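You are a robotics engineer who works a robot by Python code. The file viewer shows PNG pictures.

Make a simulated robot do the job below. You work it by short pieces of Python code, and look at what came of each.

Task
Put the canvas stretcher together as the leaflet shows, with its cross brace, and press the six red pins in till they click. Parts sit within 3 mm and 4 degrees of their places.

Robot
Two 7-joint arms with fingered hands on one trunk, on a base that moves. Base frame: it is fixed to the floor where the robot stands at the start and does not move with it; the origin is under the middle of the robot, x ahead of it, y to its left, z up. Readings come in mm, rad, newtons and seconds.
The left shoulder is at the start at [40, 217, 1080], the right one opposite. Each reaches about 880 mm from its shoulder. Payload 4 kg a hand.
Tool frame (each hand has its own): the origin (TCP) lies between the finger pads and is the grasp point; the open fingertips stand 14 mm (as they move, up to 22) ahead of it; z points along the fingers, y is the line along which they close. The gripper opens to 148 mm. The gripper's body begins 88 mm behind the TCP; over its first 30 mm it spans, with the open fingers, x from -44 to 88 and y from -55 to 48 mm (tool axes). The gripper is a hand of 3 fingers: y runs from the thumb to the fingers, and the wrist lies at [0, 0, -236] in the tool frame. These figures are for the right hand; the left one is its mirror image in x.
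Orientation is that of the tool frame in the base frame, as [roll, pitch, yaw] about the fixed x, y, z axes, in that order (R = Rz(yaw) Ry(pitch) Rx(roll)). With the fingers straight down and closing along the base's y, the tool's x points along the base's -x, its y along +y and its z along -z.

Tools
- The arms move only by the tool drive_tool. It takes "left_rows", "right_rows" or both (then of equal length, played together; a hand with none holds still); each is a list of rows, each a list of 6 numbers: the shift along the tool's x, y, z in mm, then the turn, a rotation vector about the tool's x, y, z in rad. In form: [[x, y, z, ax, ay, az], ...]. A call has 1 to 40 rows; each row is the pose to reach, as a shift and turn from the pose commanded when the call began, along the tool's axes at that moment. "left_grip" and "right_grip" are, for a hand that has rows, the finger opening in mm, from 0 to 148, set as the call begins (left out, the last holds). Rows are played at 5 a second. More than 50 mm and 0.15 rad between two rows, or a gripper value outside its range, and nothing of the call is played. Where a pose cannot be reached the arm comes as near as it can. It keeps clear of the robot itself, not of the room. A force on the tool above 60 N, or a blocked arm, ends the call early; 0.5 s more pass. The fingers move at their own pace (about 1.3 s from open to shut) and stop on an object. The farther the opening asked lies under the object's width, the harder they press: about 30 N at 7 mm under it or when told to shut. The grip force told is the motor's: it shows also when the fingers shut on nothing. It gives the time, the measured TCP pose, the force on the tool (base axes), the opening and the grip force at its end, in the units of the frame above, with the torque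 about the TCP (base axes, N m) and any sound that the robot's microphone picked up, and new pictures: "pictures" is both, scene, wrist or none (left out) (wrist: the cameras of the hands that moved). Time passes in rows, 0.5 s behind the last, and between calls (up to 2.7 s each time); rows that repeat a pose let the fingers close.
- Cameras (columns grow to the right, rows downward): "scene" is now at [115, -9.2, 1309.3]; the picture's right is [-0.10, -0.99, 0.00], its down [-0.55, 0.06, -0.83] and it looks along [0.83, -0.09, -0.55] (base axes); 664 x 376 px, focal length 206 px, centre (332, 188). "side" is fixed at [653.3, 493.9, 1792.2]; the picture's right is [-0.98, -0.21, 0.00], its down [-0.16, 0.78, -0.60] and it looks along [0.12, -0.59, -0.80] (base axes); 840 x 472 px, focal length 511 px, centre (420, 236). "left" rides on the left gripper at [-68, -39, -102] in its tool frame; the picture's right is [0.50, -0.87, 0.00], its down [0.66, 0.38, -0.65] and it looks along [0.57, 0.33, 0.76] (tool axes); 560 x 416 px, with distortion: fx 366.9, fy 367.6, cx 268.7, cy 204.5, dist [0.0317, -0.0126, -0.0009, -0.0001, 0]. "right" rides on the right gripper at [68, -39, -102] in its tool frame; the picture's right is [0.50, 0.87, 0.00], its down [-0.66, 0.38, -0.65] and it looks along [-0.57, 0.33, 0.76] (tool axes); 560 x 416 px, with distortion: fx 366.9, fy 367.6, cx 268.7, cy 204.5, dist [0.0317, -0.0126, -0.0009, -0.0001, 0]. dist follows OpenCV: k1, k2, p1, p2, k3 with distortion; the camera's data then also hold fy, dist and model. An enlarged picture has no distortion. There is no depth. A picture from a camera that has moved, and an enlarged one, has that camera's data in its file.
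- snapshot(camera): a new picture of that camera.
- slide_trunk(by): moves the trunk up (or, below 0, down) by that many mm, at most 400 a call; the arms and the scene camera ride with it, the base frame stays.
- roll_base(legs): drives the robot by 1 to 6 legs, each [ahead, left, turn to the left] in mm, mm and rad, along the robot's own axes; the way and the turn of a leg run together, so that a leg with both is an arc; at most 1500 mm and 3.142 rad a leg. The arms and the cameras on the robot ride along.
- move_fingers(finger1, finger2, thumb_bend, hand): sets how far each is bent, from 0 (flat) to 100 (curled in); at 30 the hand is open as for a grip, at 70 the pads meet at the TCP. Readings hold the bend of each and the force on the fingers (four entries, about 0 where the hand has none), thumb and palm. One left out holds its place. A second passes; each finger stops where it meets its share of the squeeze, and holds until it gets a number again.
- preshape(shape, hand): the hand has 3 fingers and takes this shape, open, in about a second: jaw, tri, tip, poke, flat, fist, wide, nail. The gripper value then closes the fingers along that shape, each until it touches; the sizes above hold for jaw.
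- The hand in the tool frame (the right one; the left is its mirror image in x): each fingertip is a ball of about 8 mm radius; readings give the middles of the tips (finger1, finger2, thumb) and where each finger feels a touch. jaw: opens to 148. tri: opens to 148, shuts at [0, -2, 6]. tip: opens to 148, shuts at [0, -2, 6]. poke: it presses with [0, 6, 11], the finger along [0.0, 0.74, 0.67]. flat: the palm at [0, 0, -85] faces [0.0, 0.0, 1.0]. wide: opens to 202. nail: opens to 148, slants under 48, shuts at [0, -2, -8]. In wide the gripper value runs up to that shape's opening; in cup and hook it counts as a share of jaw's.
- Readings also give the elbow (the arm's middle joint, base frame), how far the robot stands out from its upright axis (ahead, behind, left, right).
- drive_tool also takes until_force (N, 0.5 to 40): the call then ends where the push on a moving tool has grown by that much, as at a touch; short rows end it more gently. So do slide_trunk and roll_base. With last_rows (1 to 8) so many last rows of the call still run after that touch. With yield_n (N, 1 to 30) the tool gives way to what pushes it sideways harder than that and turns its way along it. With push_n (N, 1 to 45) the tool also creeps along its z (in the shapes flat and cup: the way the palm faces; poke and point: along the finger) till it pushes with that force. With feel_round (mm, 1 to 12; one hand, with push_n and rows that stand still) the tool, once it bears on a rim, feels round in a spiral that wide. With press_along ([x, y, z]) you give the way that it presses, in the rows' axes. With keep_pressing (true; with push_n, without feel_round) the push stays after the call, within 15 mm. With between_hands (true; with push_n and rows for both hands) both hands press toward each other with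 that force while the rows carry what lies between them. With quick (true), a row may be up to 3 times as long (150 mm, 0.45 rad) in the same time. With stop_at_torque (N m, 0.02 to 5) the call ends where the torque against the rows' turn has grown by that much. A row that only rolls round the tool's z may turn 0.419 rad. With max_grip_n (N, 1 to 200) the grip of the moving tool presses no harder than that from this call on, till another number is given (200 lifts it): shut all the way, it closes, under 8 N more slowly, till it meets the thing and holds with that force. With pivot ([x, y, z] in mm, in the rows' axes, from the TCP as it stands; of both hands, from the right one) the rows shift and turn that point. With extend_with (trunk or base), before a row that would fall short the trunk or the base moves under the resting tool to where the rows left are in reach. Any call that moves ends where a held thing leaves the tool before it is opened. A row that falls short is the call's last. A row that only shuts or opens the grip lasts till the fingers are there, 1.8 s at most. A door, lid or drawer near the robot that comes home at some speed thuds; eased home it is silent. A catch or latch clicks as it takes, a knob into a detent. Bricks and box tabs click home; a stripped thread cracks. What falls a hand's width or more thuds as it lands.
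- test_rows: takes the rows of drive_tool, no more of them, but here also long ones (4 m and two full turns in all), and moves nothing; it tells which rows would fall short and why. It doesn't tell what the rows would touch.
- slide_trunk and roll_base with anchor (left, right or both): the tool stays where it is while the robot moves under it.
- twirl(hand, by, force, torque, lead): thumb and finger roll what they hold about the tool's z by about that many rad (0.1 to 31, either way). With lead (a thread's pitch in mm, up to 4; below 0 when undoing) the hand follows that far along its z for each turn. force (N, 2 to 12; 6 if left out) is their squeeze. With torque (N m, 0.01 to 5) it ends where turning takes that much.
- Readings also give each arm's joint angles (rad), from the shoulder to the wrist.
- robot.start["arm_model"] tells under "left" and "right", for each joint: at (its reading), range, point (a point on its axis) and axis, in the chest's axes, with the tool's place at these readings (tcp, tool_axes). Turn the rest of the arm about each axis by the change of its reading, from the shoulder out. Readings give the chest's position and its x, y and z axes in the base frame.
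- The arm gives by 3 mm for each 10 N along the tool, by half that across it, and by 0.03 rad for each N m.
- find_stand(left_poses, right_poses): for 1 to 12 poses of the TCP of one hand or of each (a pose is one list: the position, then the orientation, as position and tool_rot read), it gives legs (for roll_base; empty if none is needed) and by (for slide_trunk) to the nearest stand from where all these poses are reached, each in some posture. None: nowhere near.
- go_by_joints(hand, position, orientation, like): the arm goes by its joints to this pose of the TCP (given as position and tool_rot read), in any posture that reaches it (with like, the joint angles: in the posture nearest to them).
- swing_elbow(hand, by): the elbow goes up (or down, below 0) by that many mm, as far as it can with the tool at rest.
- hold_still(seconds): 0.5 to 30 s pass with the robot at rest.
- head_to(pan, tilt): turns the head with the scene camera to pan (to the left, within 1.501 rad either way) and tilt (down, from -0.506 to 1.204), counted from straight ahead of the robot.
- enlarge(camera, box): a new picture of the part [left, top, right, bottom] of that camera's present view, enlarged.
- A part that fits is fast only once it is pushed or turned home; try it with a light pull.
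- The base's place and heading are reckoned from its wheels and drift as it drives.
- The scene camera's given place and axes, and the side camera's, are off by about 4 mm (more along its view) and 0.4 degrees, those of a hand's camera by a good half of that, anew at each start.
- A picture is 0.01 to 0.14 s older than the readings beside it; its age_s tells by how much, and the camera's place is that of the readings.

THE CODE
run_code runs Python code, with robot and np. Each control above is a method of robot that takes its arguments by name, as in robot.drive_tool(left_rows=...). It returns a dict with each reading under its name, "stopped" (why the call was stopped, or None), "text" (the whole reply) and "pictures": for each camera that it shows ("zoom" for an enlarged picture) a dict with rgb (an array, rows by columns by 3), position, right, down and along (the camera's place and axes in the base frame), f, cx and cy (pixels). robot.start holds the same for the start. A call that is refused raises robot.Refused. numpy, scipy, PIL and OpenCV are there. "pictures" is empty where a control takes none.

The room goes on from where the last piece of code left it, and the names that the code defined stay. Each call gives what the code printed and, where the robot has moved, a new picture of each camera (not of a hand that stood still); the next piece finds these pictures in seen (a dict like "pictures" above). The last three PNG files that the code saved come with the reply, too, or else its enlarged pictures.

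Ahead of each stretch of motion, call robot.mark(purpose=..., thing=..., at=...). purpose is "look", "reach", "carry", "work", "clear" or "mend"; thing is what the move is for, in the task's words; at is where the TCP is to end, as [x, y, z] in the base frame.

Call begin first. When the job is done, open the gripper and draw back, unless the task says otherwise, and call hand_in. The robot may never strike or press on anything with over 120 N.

Request:
begin()

```text
The code runs in /workdir/runs/start0.
clock: 0.0
left_position: [517.3, 225.3, 1108.1]
left_tool_rot: [3.14, -0.003, 3.141]
left_ft_force: [0.6, 0.5, 0.6]
left_ft_torque: [0.02, 0.0, -0.02]
left_finger_gap: 147.8
left_finger_force: 0.0
left_shape: jaw
left_bend: [30.0, 30.0, 30.0]
left_finger forces: [0.1, 0.1, 0.1, 0.1, 0.1, 0.1]
left_fingertips: [[-70.9, 41.3, 6.1], [71.7, 41.4, 6.5], [0.1, -81.6, 5.8]]
left_joint angles: [2.227, 0.578, -1.834, 1.356, -1.871, 2.246, -1.614]
left_elbow: [303.3, 395.4, 1268.8]
right_position: [348.7, -157.0, 1137.9]
right_tool_rot: [3.14, -0.002, 3.14]
right_ft_force: [-0.7, 0.3, 0.2]
right_ft_torque: [0.02, 0.02, 0.01]
right_finger_gap: 147.7
right_finger_force: 0.1
right_shape: jaw
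right_bend: [30.0, 30.0, 30.0]
right_finger forces: [0.0, 0.0, 0.0, 0.0, 0.1, 0.0]
right_fingertips: [[71.0, 41.2, 6.6], [-70.4, 41.1, 5.5], [-0.2, -81.6, 5.7]]
right_joint angles: [2.162, 0.625, -1.319, 1.901, -1.859, 2.489, 2.066]
right_elbow: [296.3, -406.0, 1262.0]
trunk travel left (down, up): [-250.0, 256.0]
robot x, y, heading: [2.0, 1.4, -0.004]
stands out: [612.0, 276.0, 468.0, 476.0]
chest position: [5.1, 0.9, 1078.9]
chest axes: [[1.0, 0.0, -0.0043], [0.0, 1.0, -0.0001], [0.0043, 0.0001, 1.0]]
head pan, tilt: [-0.105, 0.585]
at 0 s; pictures: scene, right, left, side
```

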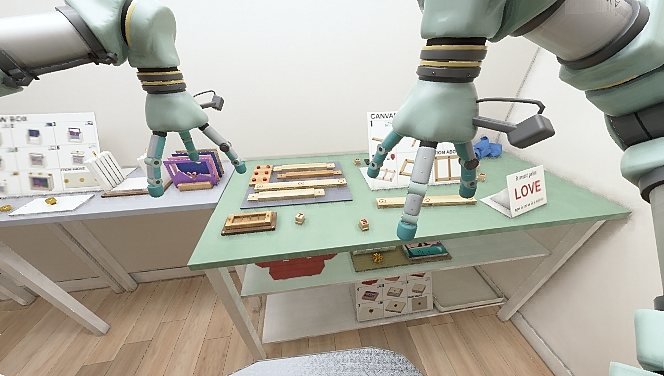

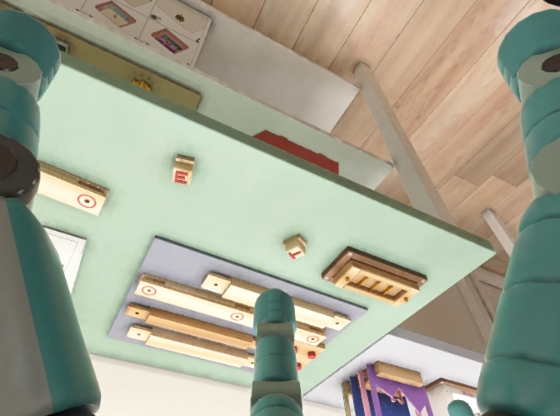

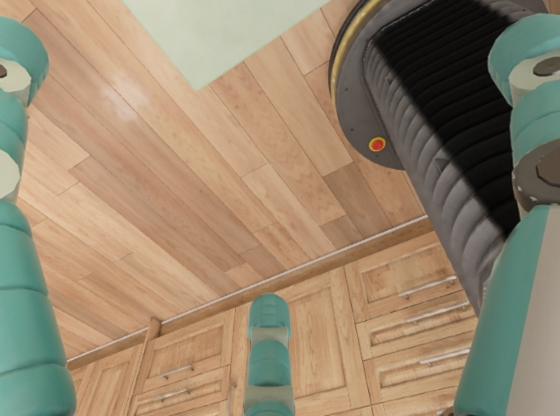

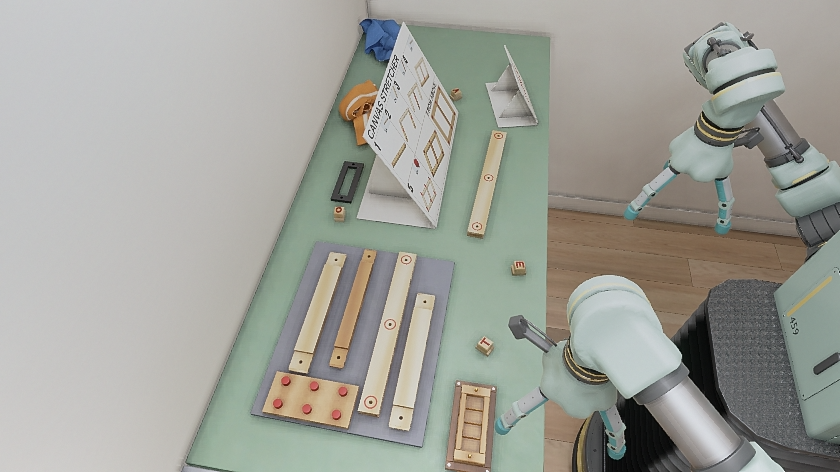

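```python
print(robot.start.keys())
for k,v in robot.start['pictures'].items():
    print(k,{a:(b if a!='rgb' else b.shape) for a,b in v.items()})
r=robot.enlarge(camera='scene',box=[360,105,490,195])
r=robot.enlarge(camera='side',box=[350,15,480,235])
r=robot.enlarge(camera='side',box=[240,235,470,455])
```

```text
dict_keys(['stopped', 'text', 'clock', 'left_position', 'left_tool_rot', 'left_ft_force', 'left_ft_torque', 'left_finger_gap', 'left_finger_force', 'left_shape', 'left_bend', 'left_finger forces', 'left_fingertips', 'left_joint angles', 'left_elbow', 'right_position', 'right_tool_rot', 'right_ft_force', 'right_ft_torque', 'right_finger_gap', 'right_finger_force', 'right_shape', 'right_bend', 'right_finger forces', 'right_fingertips', 'right_joint angles', 'right_elbow', 'trunk travel left (down, up)', 'robot x, y, heading', 'stands out', 'chest position', 'chest axes', 'head pan, tilt', 'pictures', 'arm_model'])
scene {'position': array([ 115. ,   -9.2, 1309.3]), 'right': array([-1.038e-01, -9.946e-01,  5.000e-04]), 'down': array([-0.5518,  0.0571, -0.832 ]), 'along': array([ 0.8275, -0.0866, -0.5548]), 'f': 205.8, 'cx': 332.0, 'cy': 188.0, 'age_s': 0.031, 'rgb': (376, 664, 3)}
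right {'position': array([ 282.3, -194.2, 1240.4]), 'right': array([-0.4975,  0.8674,  0.0013]), 'down': array([0.6578, 0.3764, 0.6525]), 'along': array([ 0.5655,  0.3255, -0.7578]), 'f': 366.9, 'cx': 268.7, 'cy': 204.5, 'fy': 367.6, 'dist': array([ 0.0317, -0.0126, -0.0009, -0.0001,  0.    ]), 'model': 'radial', 'age_s': 0.039, 'rgb': (416, 560, 3)}
left {'position': array([ 585. ,  186.8, 1207.3]), 'right': array([-5.009e-01, -8.655e-01, -6.000e-04]), 'down': array([-0.6542,  0.3781,  0.6549]), 'along': array([-0.5666,  0.3286, -0.7556]), 'f': 366.9, 'cx': 268.7, 'cy': 204.5, 'fy': 367.6, 'dist': array([ 0.0317, -0.0126, -0.0009, -0.0001,  0.    ]), 'model': 'radial', 'age_s': 0.034, 'rgb': (416, 560, 3)}
side {'position': array([ 653.3,  493.9, 1792.2]), 'right': array([-0.9786, -0.2058,  0.    ]), 'down': array([-0.1641,  0.7804, -0.6033]), 'along': array([ 0.1241, -0.5904, -0.7975]), 'f': 510.8, 'cx': 420.0, 'cy': 236.0, 'age_s': 0.069, 'rgb': (472, 840, 3)}
at 0 s; pictures: 002_zoom.png, 003_zoom.png, 004_zoom.png
```

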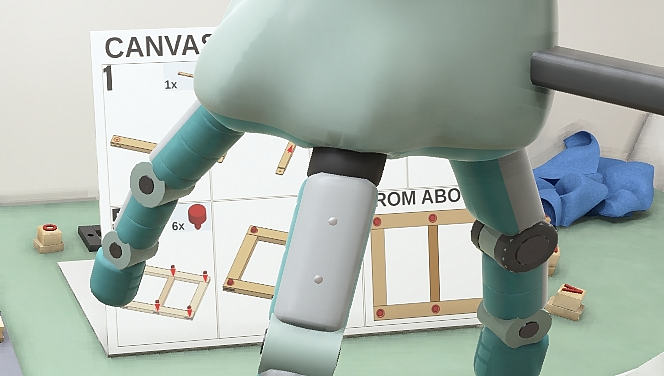

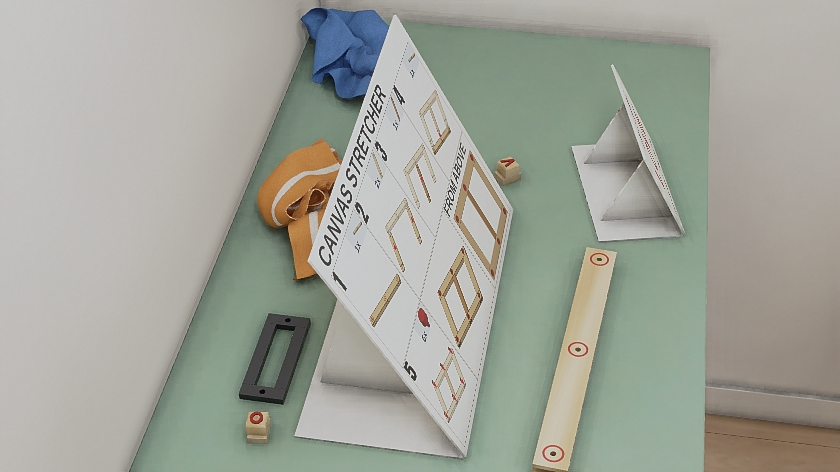

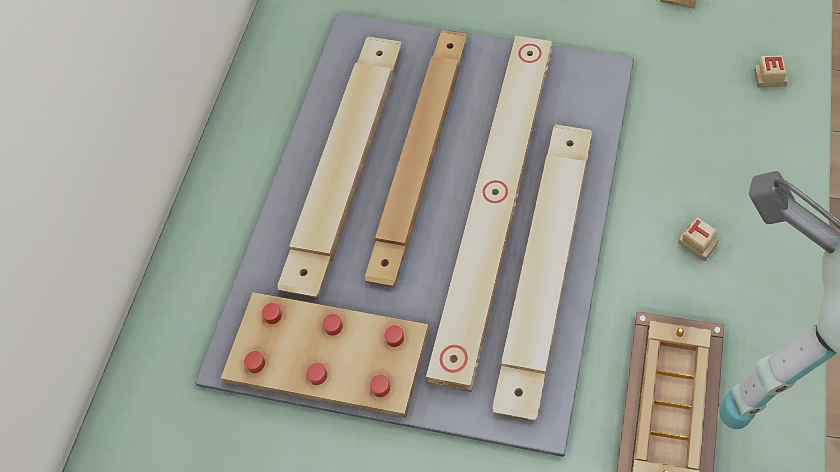

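```python
import cv2
from PIL import Image
def zoom(cam,box):
    return robot.enlarge(camera=cam,box=box)['pictures']['zoom']
def ray(p,u,v):
    d=p['along']+p['right']*(u-p['cx'])/p['f']+p['down']*(v-p['cy'])/p.get('fy',p['f'])
    return d
def proj(p,X):
    X=np.asarray(X,float)-p['position']
    z=X@p['along']
    x=X@p['right']/z; y=X@p['down']/z
    if p.get('dist') is not None:
        k1,k2,p1,p2,k3=p['dist']; r2=x*x+y*y
        s=1+k1*r2+k2*r2*r2+k3*r2**3
        x,y=x*s+2*p1*x*y+p2*(r2+2*x*x), y*s+p1*(r2+2*y*y)+2*p2*x*y
    return np.stack([p['cx']+p['f']*x,p['cy']+p.get('fy',p['f'])*y],-1)
def onz(p,u,v,z):
    d=ray(p,u,v); return p['position']+d*(z-p['position'][2])/d[2]
def tri(obs):
    A=np.zeros((3,3));b=np.zeros(3)
    for p,u,v in obs:
        d=ray(p,u,v);d/=np.linalg.norm(d);M=np.eye(3)-np.outer(d,d);A+=M;b+=M@p['position']
    X=np.linalg.solve(A,b)
    return X,[np.round(proj(p,X)-[u,v],1) for p,u,v in obs]
z0=zoom('side',[350,15,480,235])
print({a:(b if a!='rgb' else b.shape) for a,b in z0.items()})
zs=[zoom('side',[345,y,485,y+79]) for y in (15,70,120,160)]
src=np.float32([[308,260],[394,15],[514,207],[466,457]])
W,H=1400,1000
Hm=cv2.getPerspectiveTransform(np.float32([[0,0],[W,0],[W,H],[0,H]]),src)
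uu,vv=np.meshgrid(np.arange(W),np.arange(H))
q=np.stack([uu,vv,np.ones_like(uu)],-1)@Hm.T; q=q[...,:2]/q[...,2:]
d=z0['along']+z0['right']*((q[...,0:1]-z0['cx'])/z0['f'])+z0['down']*((q[...,1:2]-z0['cy'])/z0['f'])
X=z0['position']+1000*d
out=np.zeros((H,W,3),np.uint8)
for z in zs:
    m=proj(z,X).astype(np.float32)
    im=cv2.remap(z['rgb'],m[...,0],m[...,1],cv2.INTER_CUBIC)
    ok=(m[...,0]>2)&(m[...,0]<z['rgb'].shape[1]-3)&(m[...,1]>2)&(m[...,1]<z['rgb'].shape[0]-3)
    out[ok]=im[ok]
Image.fromarray(out).save('leaf.png')
```

```text
{'position': array([ 653.3,  493.9, 1792.2]), 'right': array([-0.9786, -0.2058,  0.    ]), 'down': array([-0.1641,  0.7804, -0.6033]), 'along': array([ 0.1241, -0.5904, -0.7975]), 'f': 1095.9, 'cx': 430.7, 'cy': 474.1, 'age_s': 0.069, 'rgb': (472, 840, 3)}
at 0 s; pictures: leaf.png
```

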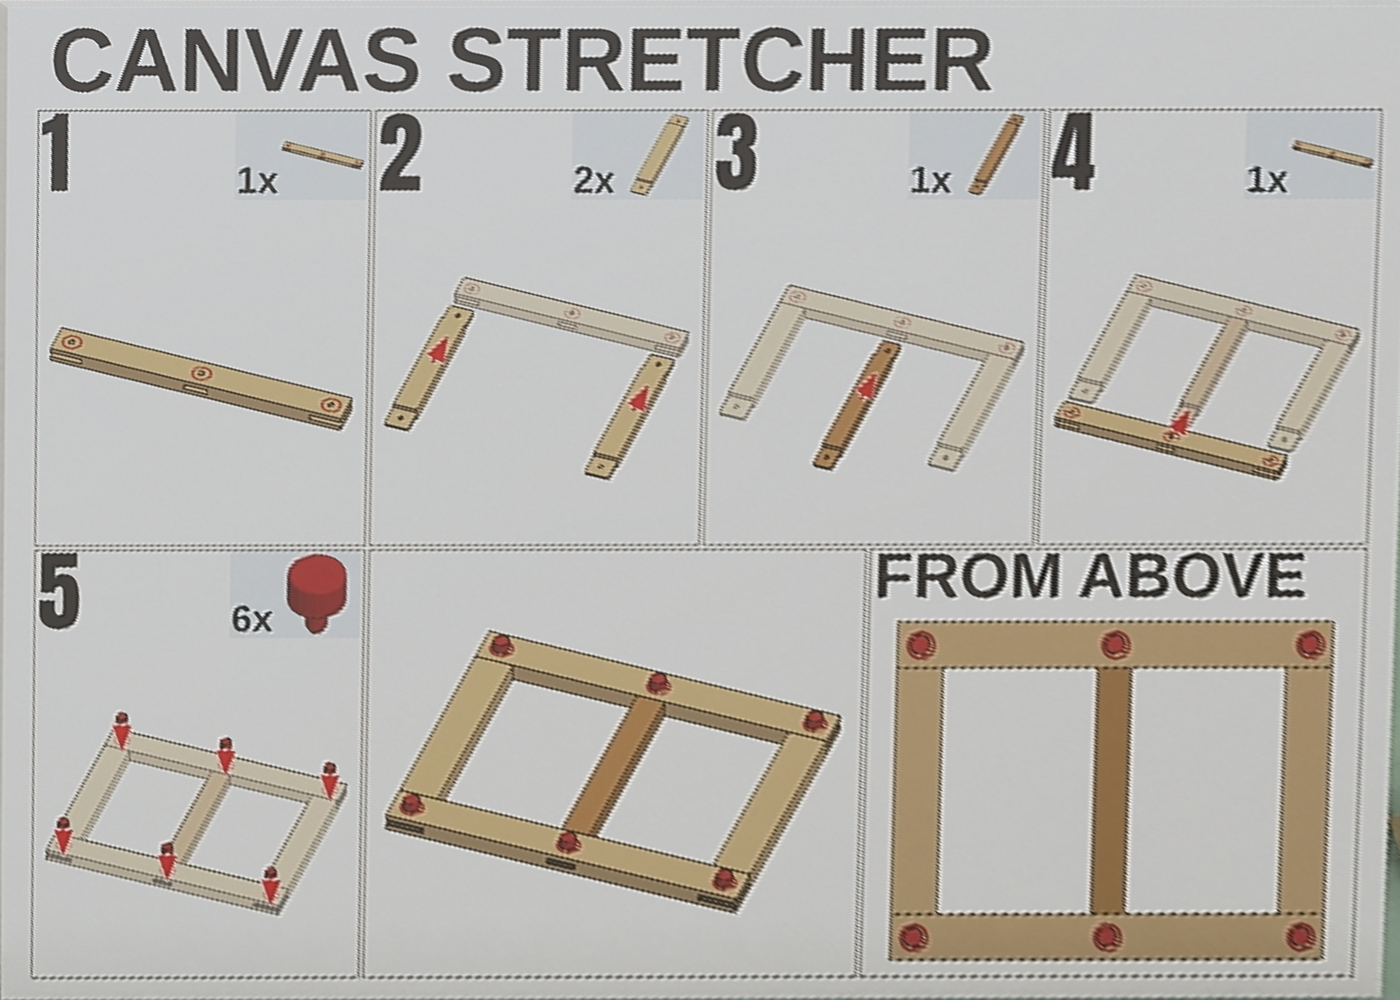

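```python
S={}
S['sc_mat']=zoom('scene',[240,155,360,223])
S['sc_rail']=zoom('scene',[370,170,480,232])
S['r_mat']=zoom('right',[110,225,370,416])
for k in S: Image.fromarray(S[k]['rgb']).resize((S[k]['rgb'].shape[1]*2,S[k]['rgb'].shape[0]*2),Image.LANCZOS).save(k+'.png')
```

```text
at 0 s; pictures: sc_mat.png, sc_rail.png, r_mat.png
```

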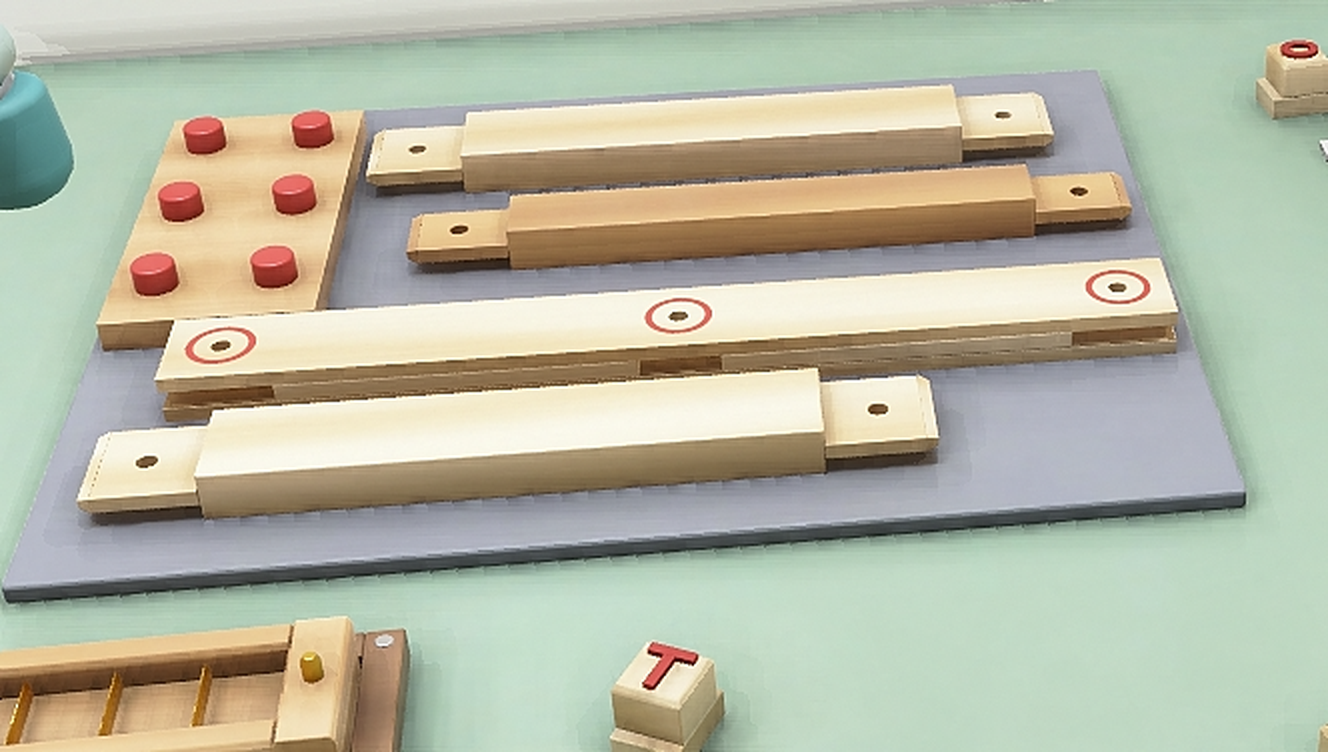

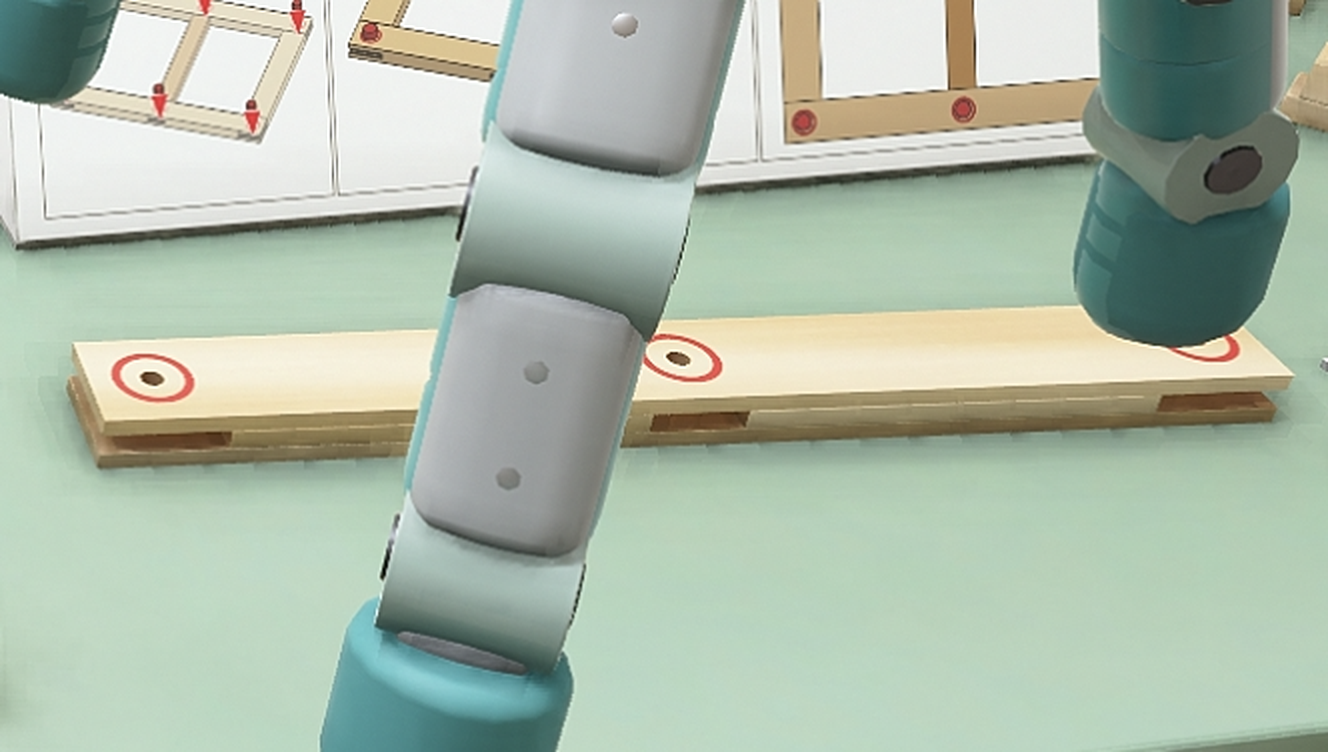

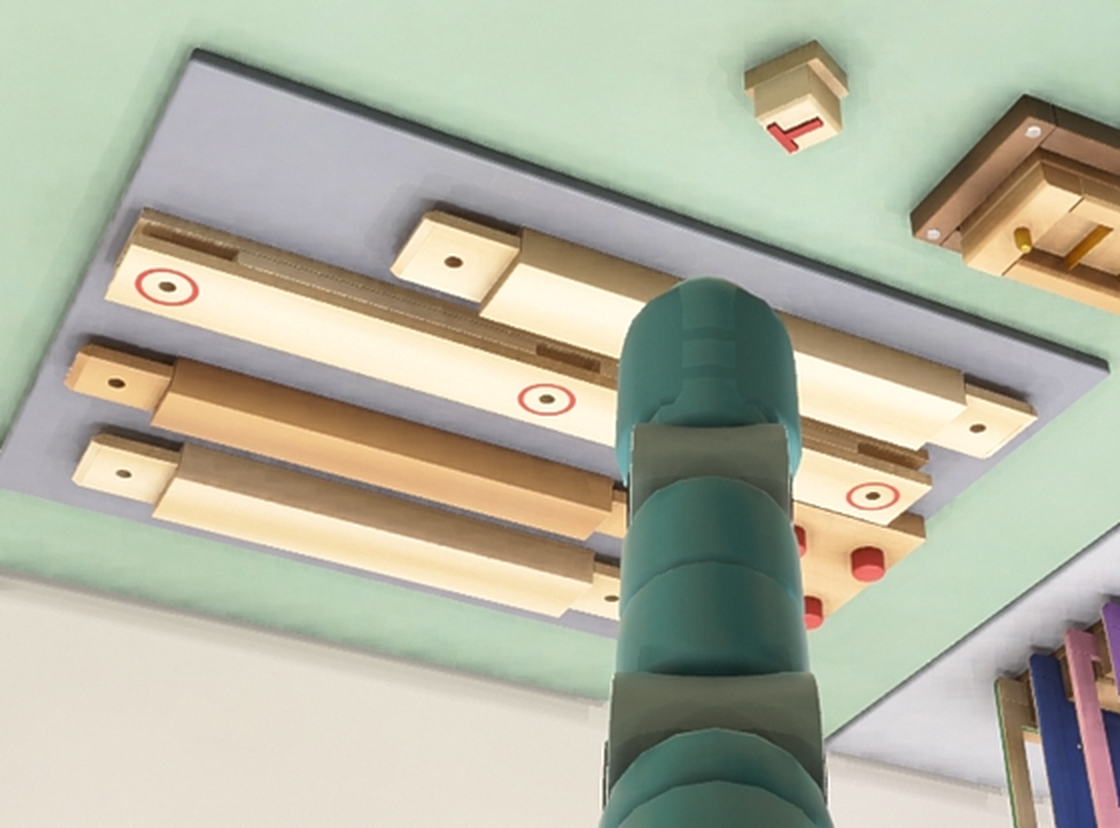

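```python
S['sd_a']=zoom('side',[310,240,450,319])
S['sd_b']=zoom('side',[255,355,395,434])
S['sd_c']=zoom('side',[340,360,480,439])
for k in ['sd_a','sd_b','sd_c']: Image.fromarray(S[k]['rgb']).resize((S[k]['rgb'].shape[1]*2,S[k]['rgb'].shape[0]*2),Image.LANCZOS).save(k+'.png')
```

```text
at 0 s; pictures: sd_a.png, sd_b.png, sd_c.png
```

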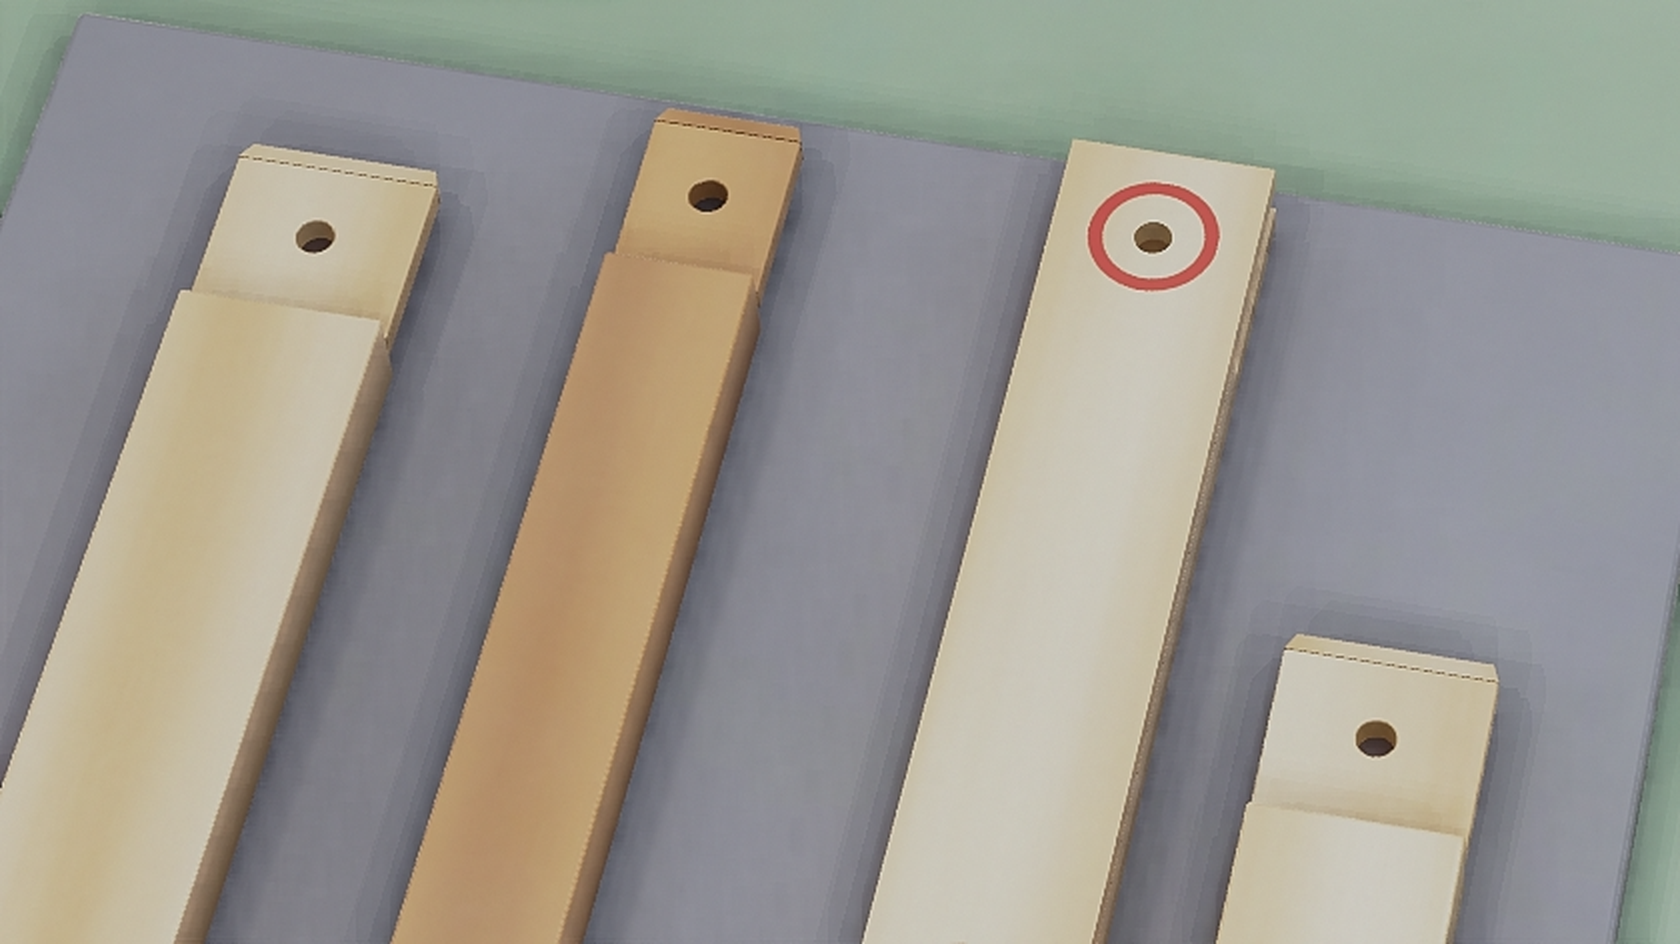

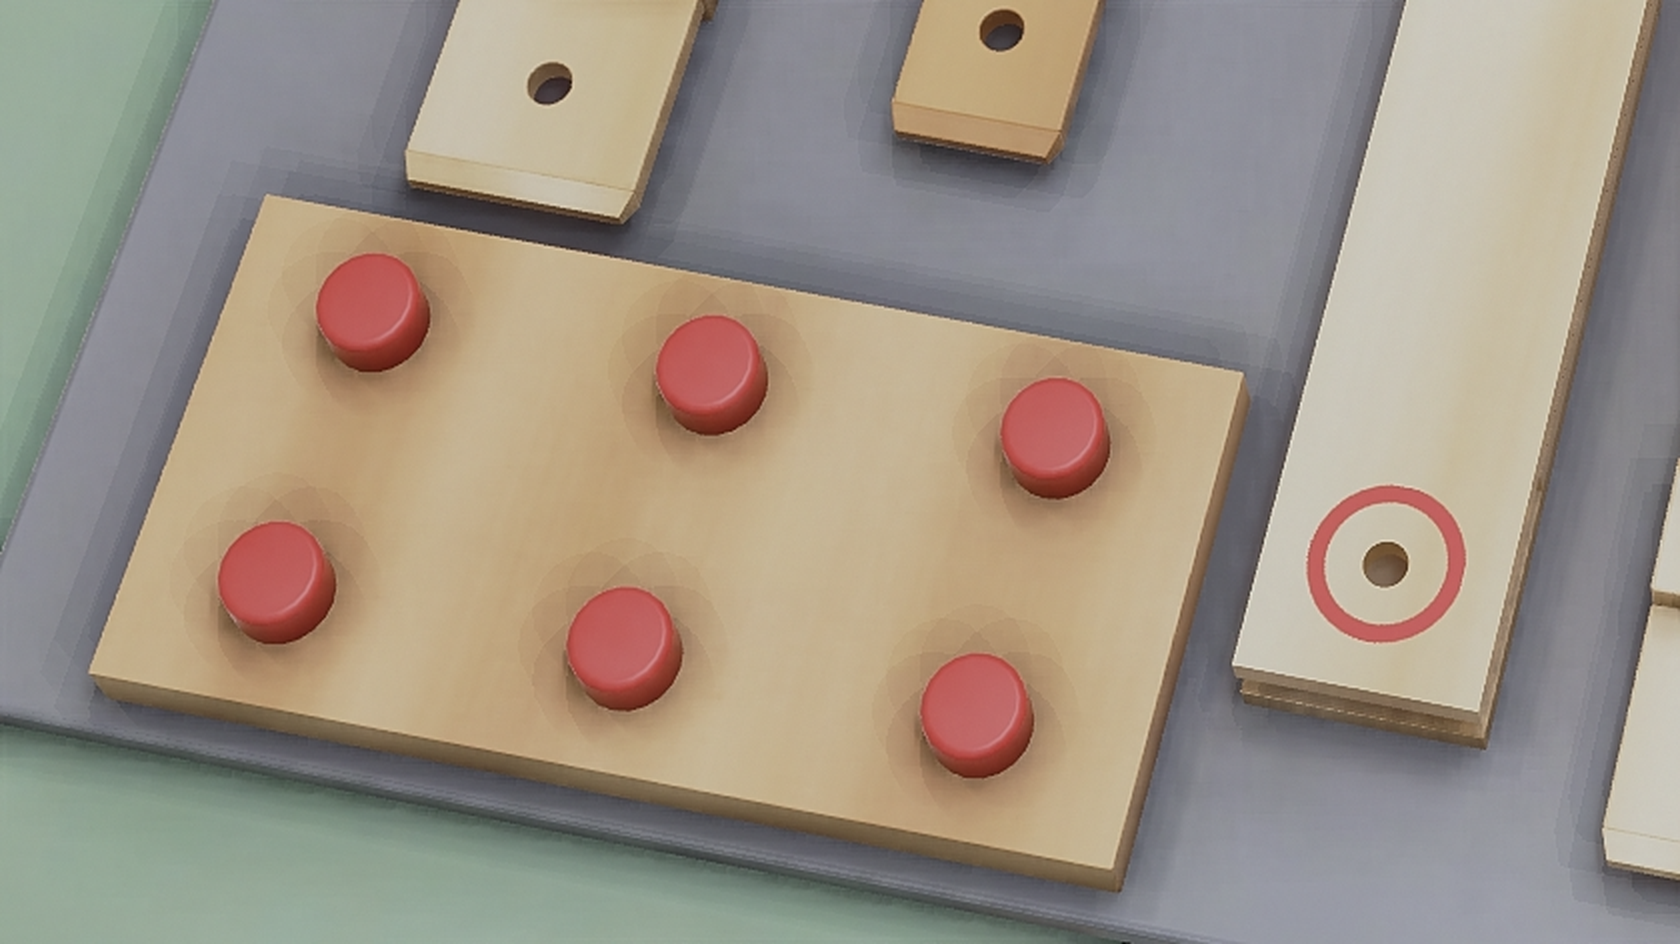

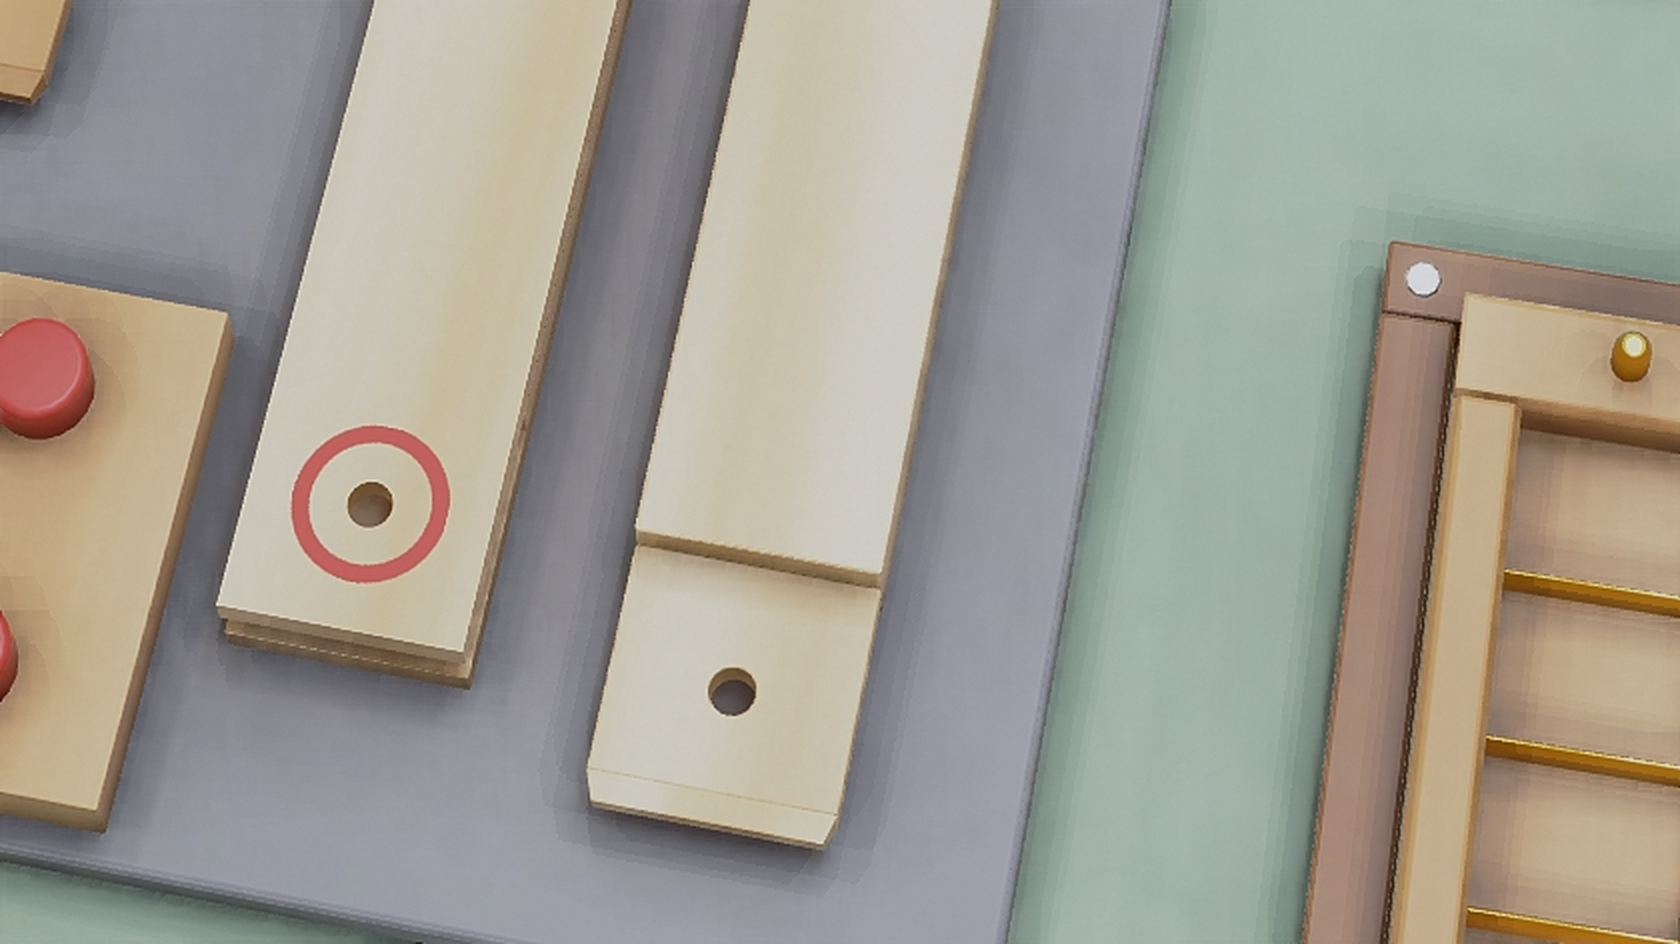

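```python
S['sd_d']=zoom('side',[420,120,560,199])
S['sd_e']=zoom('side',[420,195,560,274])
S['r_rail']=zoom('right',[30,140,130,230])
for k in ['sd_d','sd_e','r_rail']: Image.fromarray(S[k]['rgb']).resize((S[k]['rgb'].shape[1]*2,S[k]['rgb'].shape[0]*2),Image.LANCZOS).save(k+'.png')
np.set_printoptions(precision=1,suppress=True)
def T2(*obs):
    return tri([(S[k],(u+.5)/2-.5,(v+.5)/2-.5) for k,u,v in obs])
pts={
'rB_r':[('sc_mat',1117,287),('sd_a',1153,237),('r_mat',166,287)],
'rB_l':[('sc_mat',220,345),('sd_b',1386,564),('r_mat',873,495)],
's1_r':[('sc_mat',878,408),('sd_a',1376,738),('r_mat',453,262)],
's1_l':[('sc_mat',146,461),('sd_c',732,691),('r_mat',977,428)],
'br_r':[('sc_mat',1079,191),('sd_a',708,196),('r_mat',116,383)],
'br_l':[('sc_mat',458,230),('sd_b',1001,30)],
's2_r':[('sc_mat',1003,115),('sd_a',315,236),('r_mat',123,474)],
's2_l':[('sc_mat',417,149),('sd_b',549,83),('r_mat',611,598)],
'p1':[('sc_mat',153,264),('sd_b',975,704),('r_mat',868,571)],
'p2':[('sc_mat',274,257),('sd_b',1053,426)],
'p3':[('sc_mat',180,192),('sd_b',621,637)],
'p4':[('sc_mat',293,184),('sd_b',709,364)],
'p5':[('sc_mat',204,126),('sd_b',271,572)],
'p6':[('sc_mat',312,120),('sd_b',368,303)],
'matFR':[('sc_mat',1245,492),('r_mat',195,57)],
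'matBR':[('sc_mat',1097,71),('sd_a',84,15)],
'hold_FL':[('sc_mat',97,324),('sd_b',1113,868)],
'hold_BL':[('sc_mat',176,121),('sd_b',90,673)],
'hold_BR':[('sc_mat',362,111),('sd_b',267,195)],
}
for k,v in pts.items(): print(k,*T2(*v))
```

```text
rB_r [ 812.2 -116.5  874.7] [array([-2.4, -0.9]), array([ 0.8, -1.9]), array([-0.7, -1.7])]
rB_l [805.4 201.1 875.1] [array([-3.5, -0.8]), array([ 2.1, -1.6]), array([-2. , -1.1])]
s1_r [752.1 -26.  868.8] [array([-2.9, -0.7]), array([ 1.2, -1.9]), array([-1.3, -1.4])]
s1_l [746.2 215.1 869.1] [array([-3.7, -0.9]), array([ 1.8, -2. ]), array([-1.9, -1.3])]
br_r [ 895.5 -112.9  868.2] [array([-2.7, -0.8]), array([ 1.1, -1.9]), array([-1.1, -1.7])]
br_l [891.2 127.1 866.1] [array([-0.8,  0.6]), array([-0.2, -2.1])]
s2_r [963.6 -89.4 868.2] [array([-2.6, -1. ]), array([ 1.2, -1.7]), array([-1.1, -1.7])]
s2_l [958.  151.6 868.4] [array([-2.9, -1.1]), array([ 1.7, -1.6]), array([-1.4, -1.4])]
p1 [859.3 234.6 877.7] [array([-3.7, -0.7]), array([ 2.1, -2.1]), array([-2. , -1.1])]
p2 [862.  190.5 875. ] [array([-1.3,  0.9]), array([-0.7, -3.8])]
p3 [915.9 234.9 875. ] [array([-1.3,  0.8]), array([-0.6, -3.7])]
p4 [916.7 192.1 875.5] [array([-1.4,  0.9]), array([-0.6, -4. ])]
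p5 [971.1 236.3 874.9] [array([-1.3,  0.9]), array([-0.6, -4.2])]
p6 [972.  193.4 874.8] [array([-1.4,  1. ]), array([-0.6, -4.4])]
matFR [ 700.3 -144.8  862.7] [array([-0.3, -0.7]), array([ 0.1, -0.8])]
matBR [1028.2 -139.5  852.6] [array([-0.8,  0.7]), array([ 0.1, -2.3])]
hold_FL [835.5 250.  866.4] [array([-1.4,  0.9]), array([-0.9, -3.9])]
hold_BL [995.3 253.9 865.6] [array([-1.2,  0.8]), array([-0.5, -3.8])]
hold_BR [996.9 177.5 865.6] [array([-0.8,  0.6]), array([-0.2, -2.4])]
at 0 s; pictures: sd_d.png, sd_e.png, r_rail.png
```

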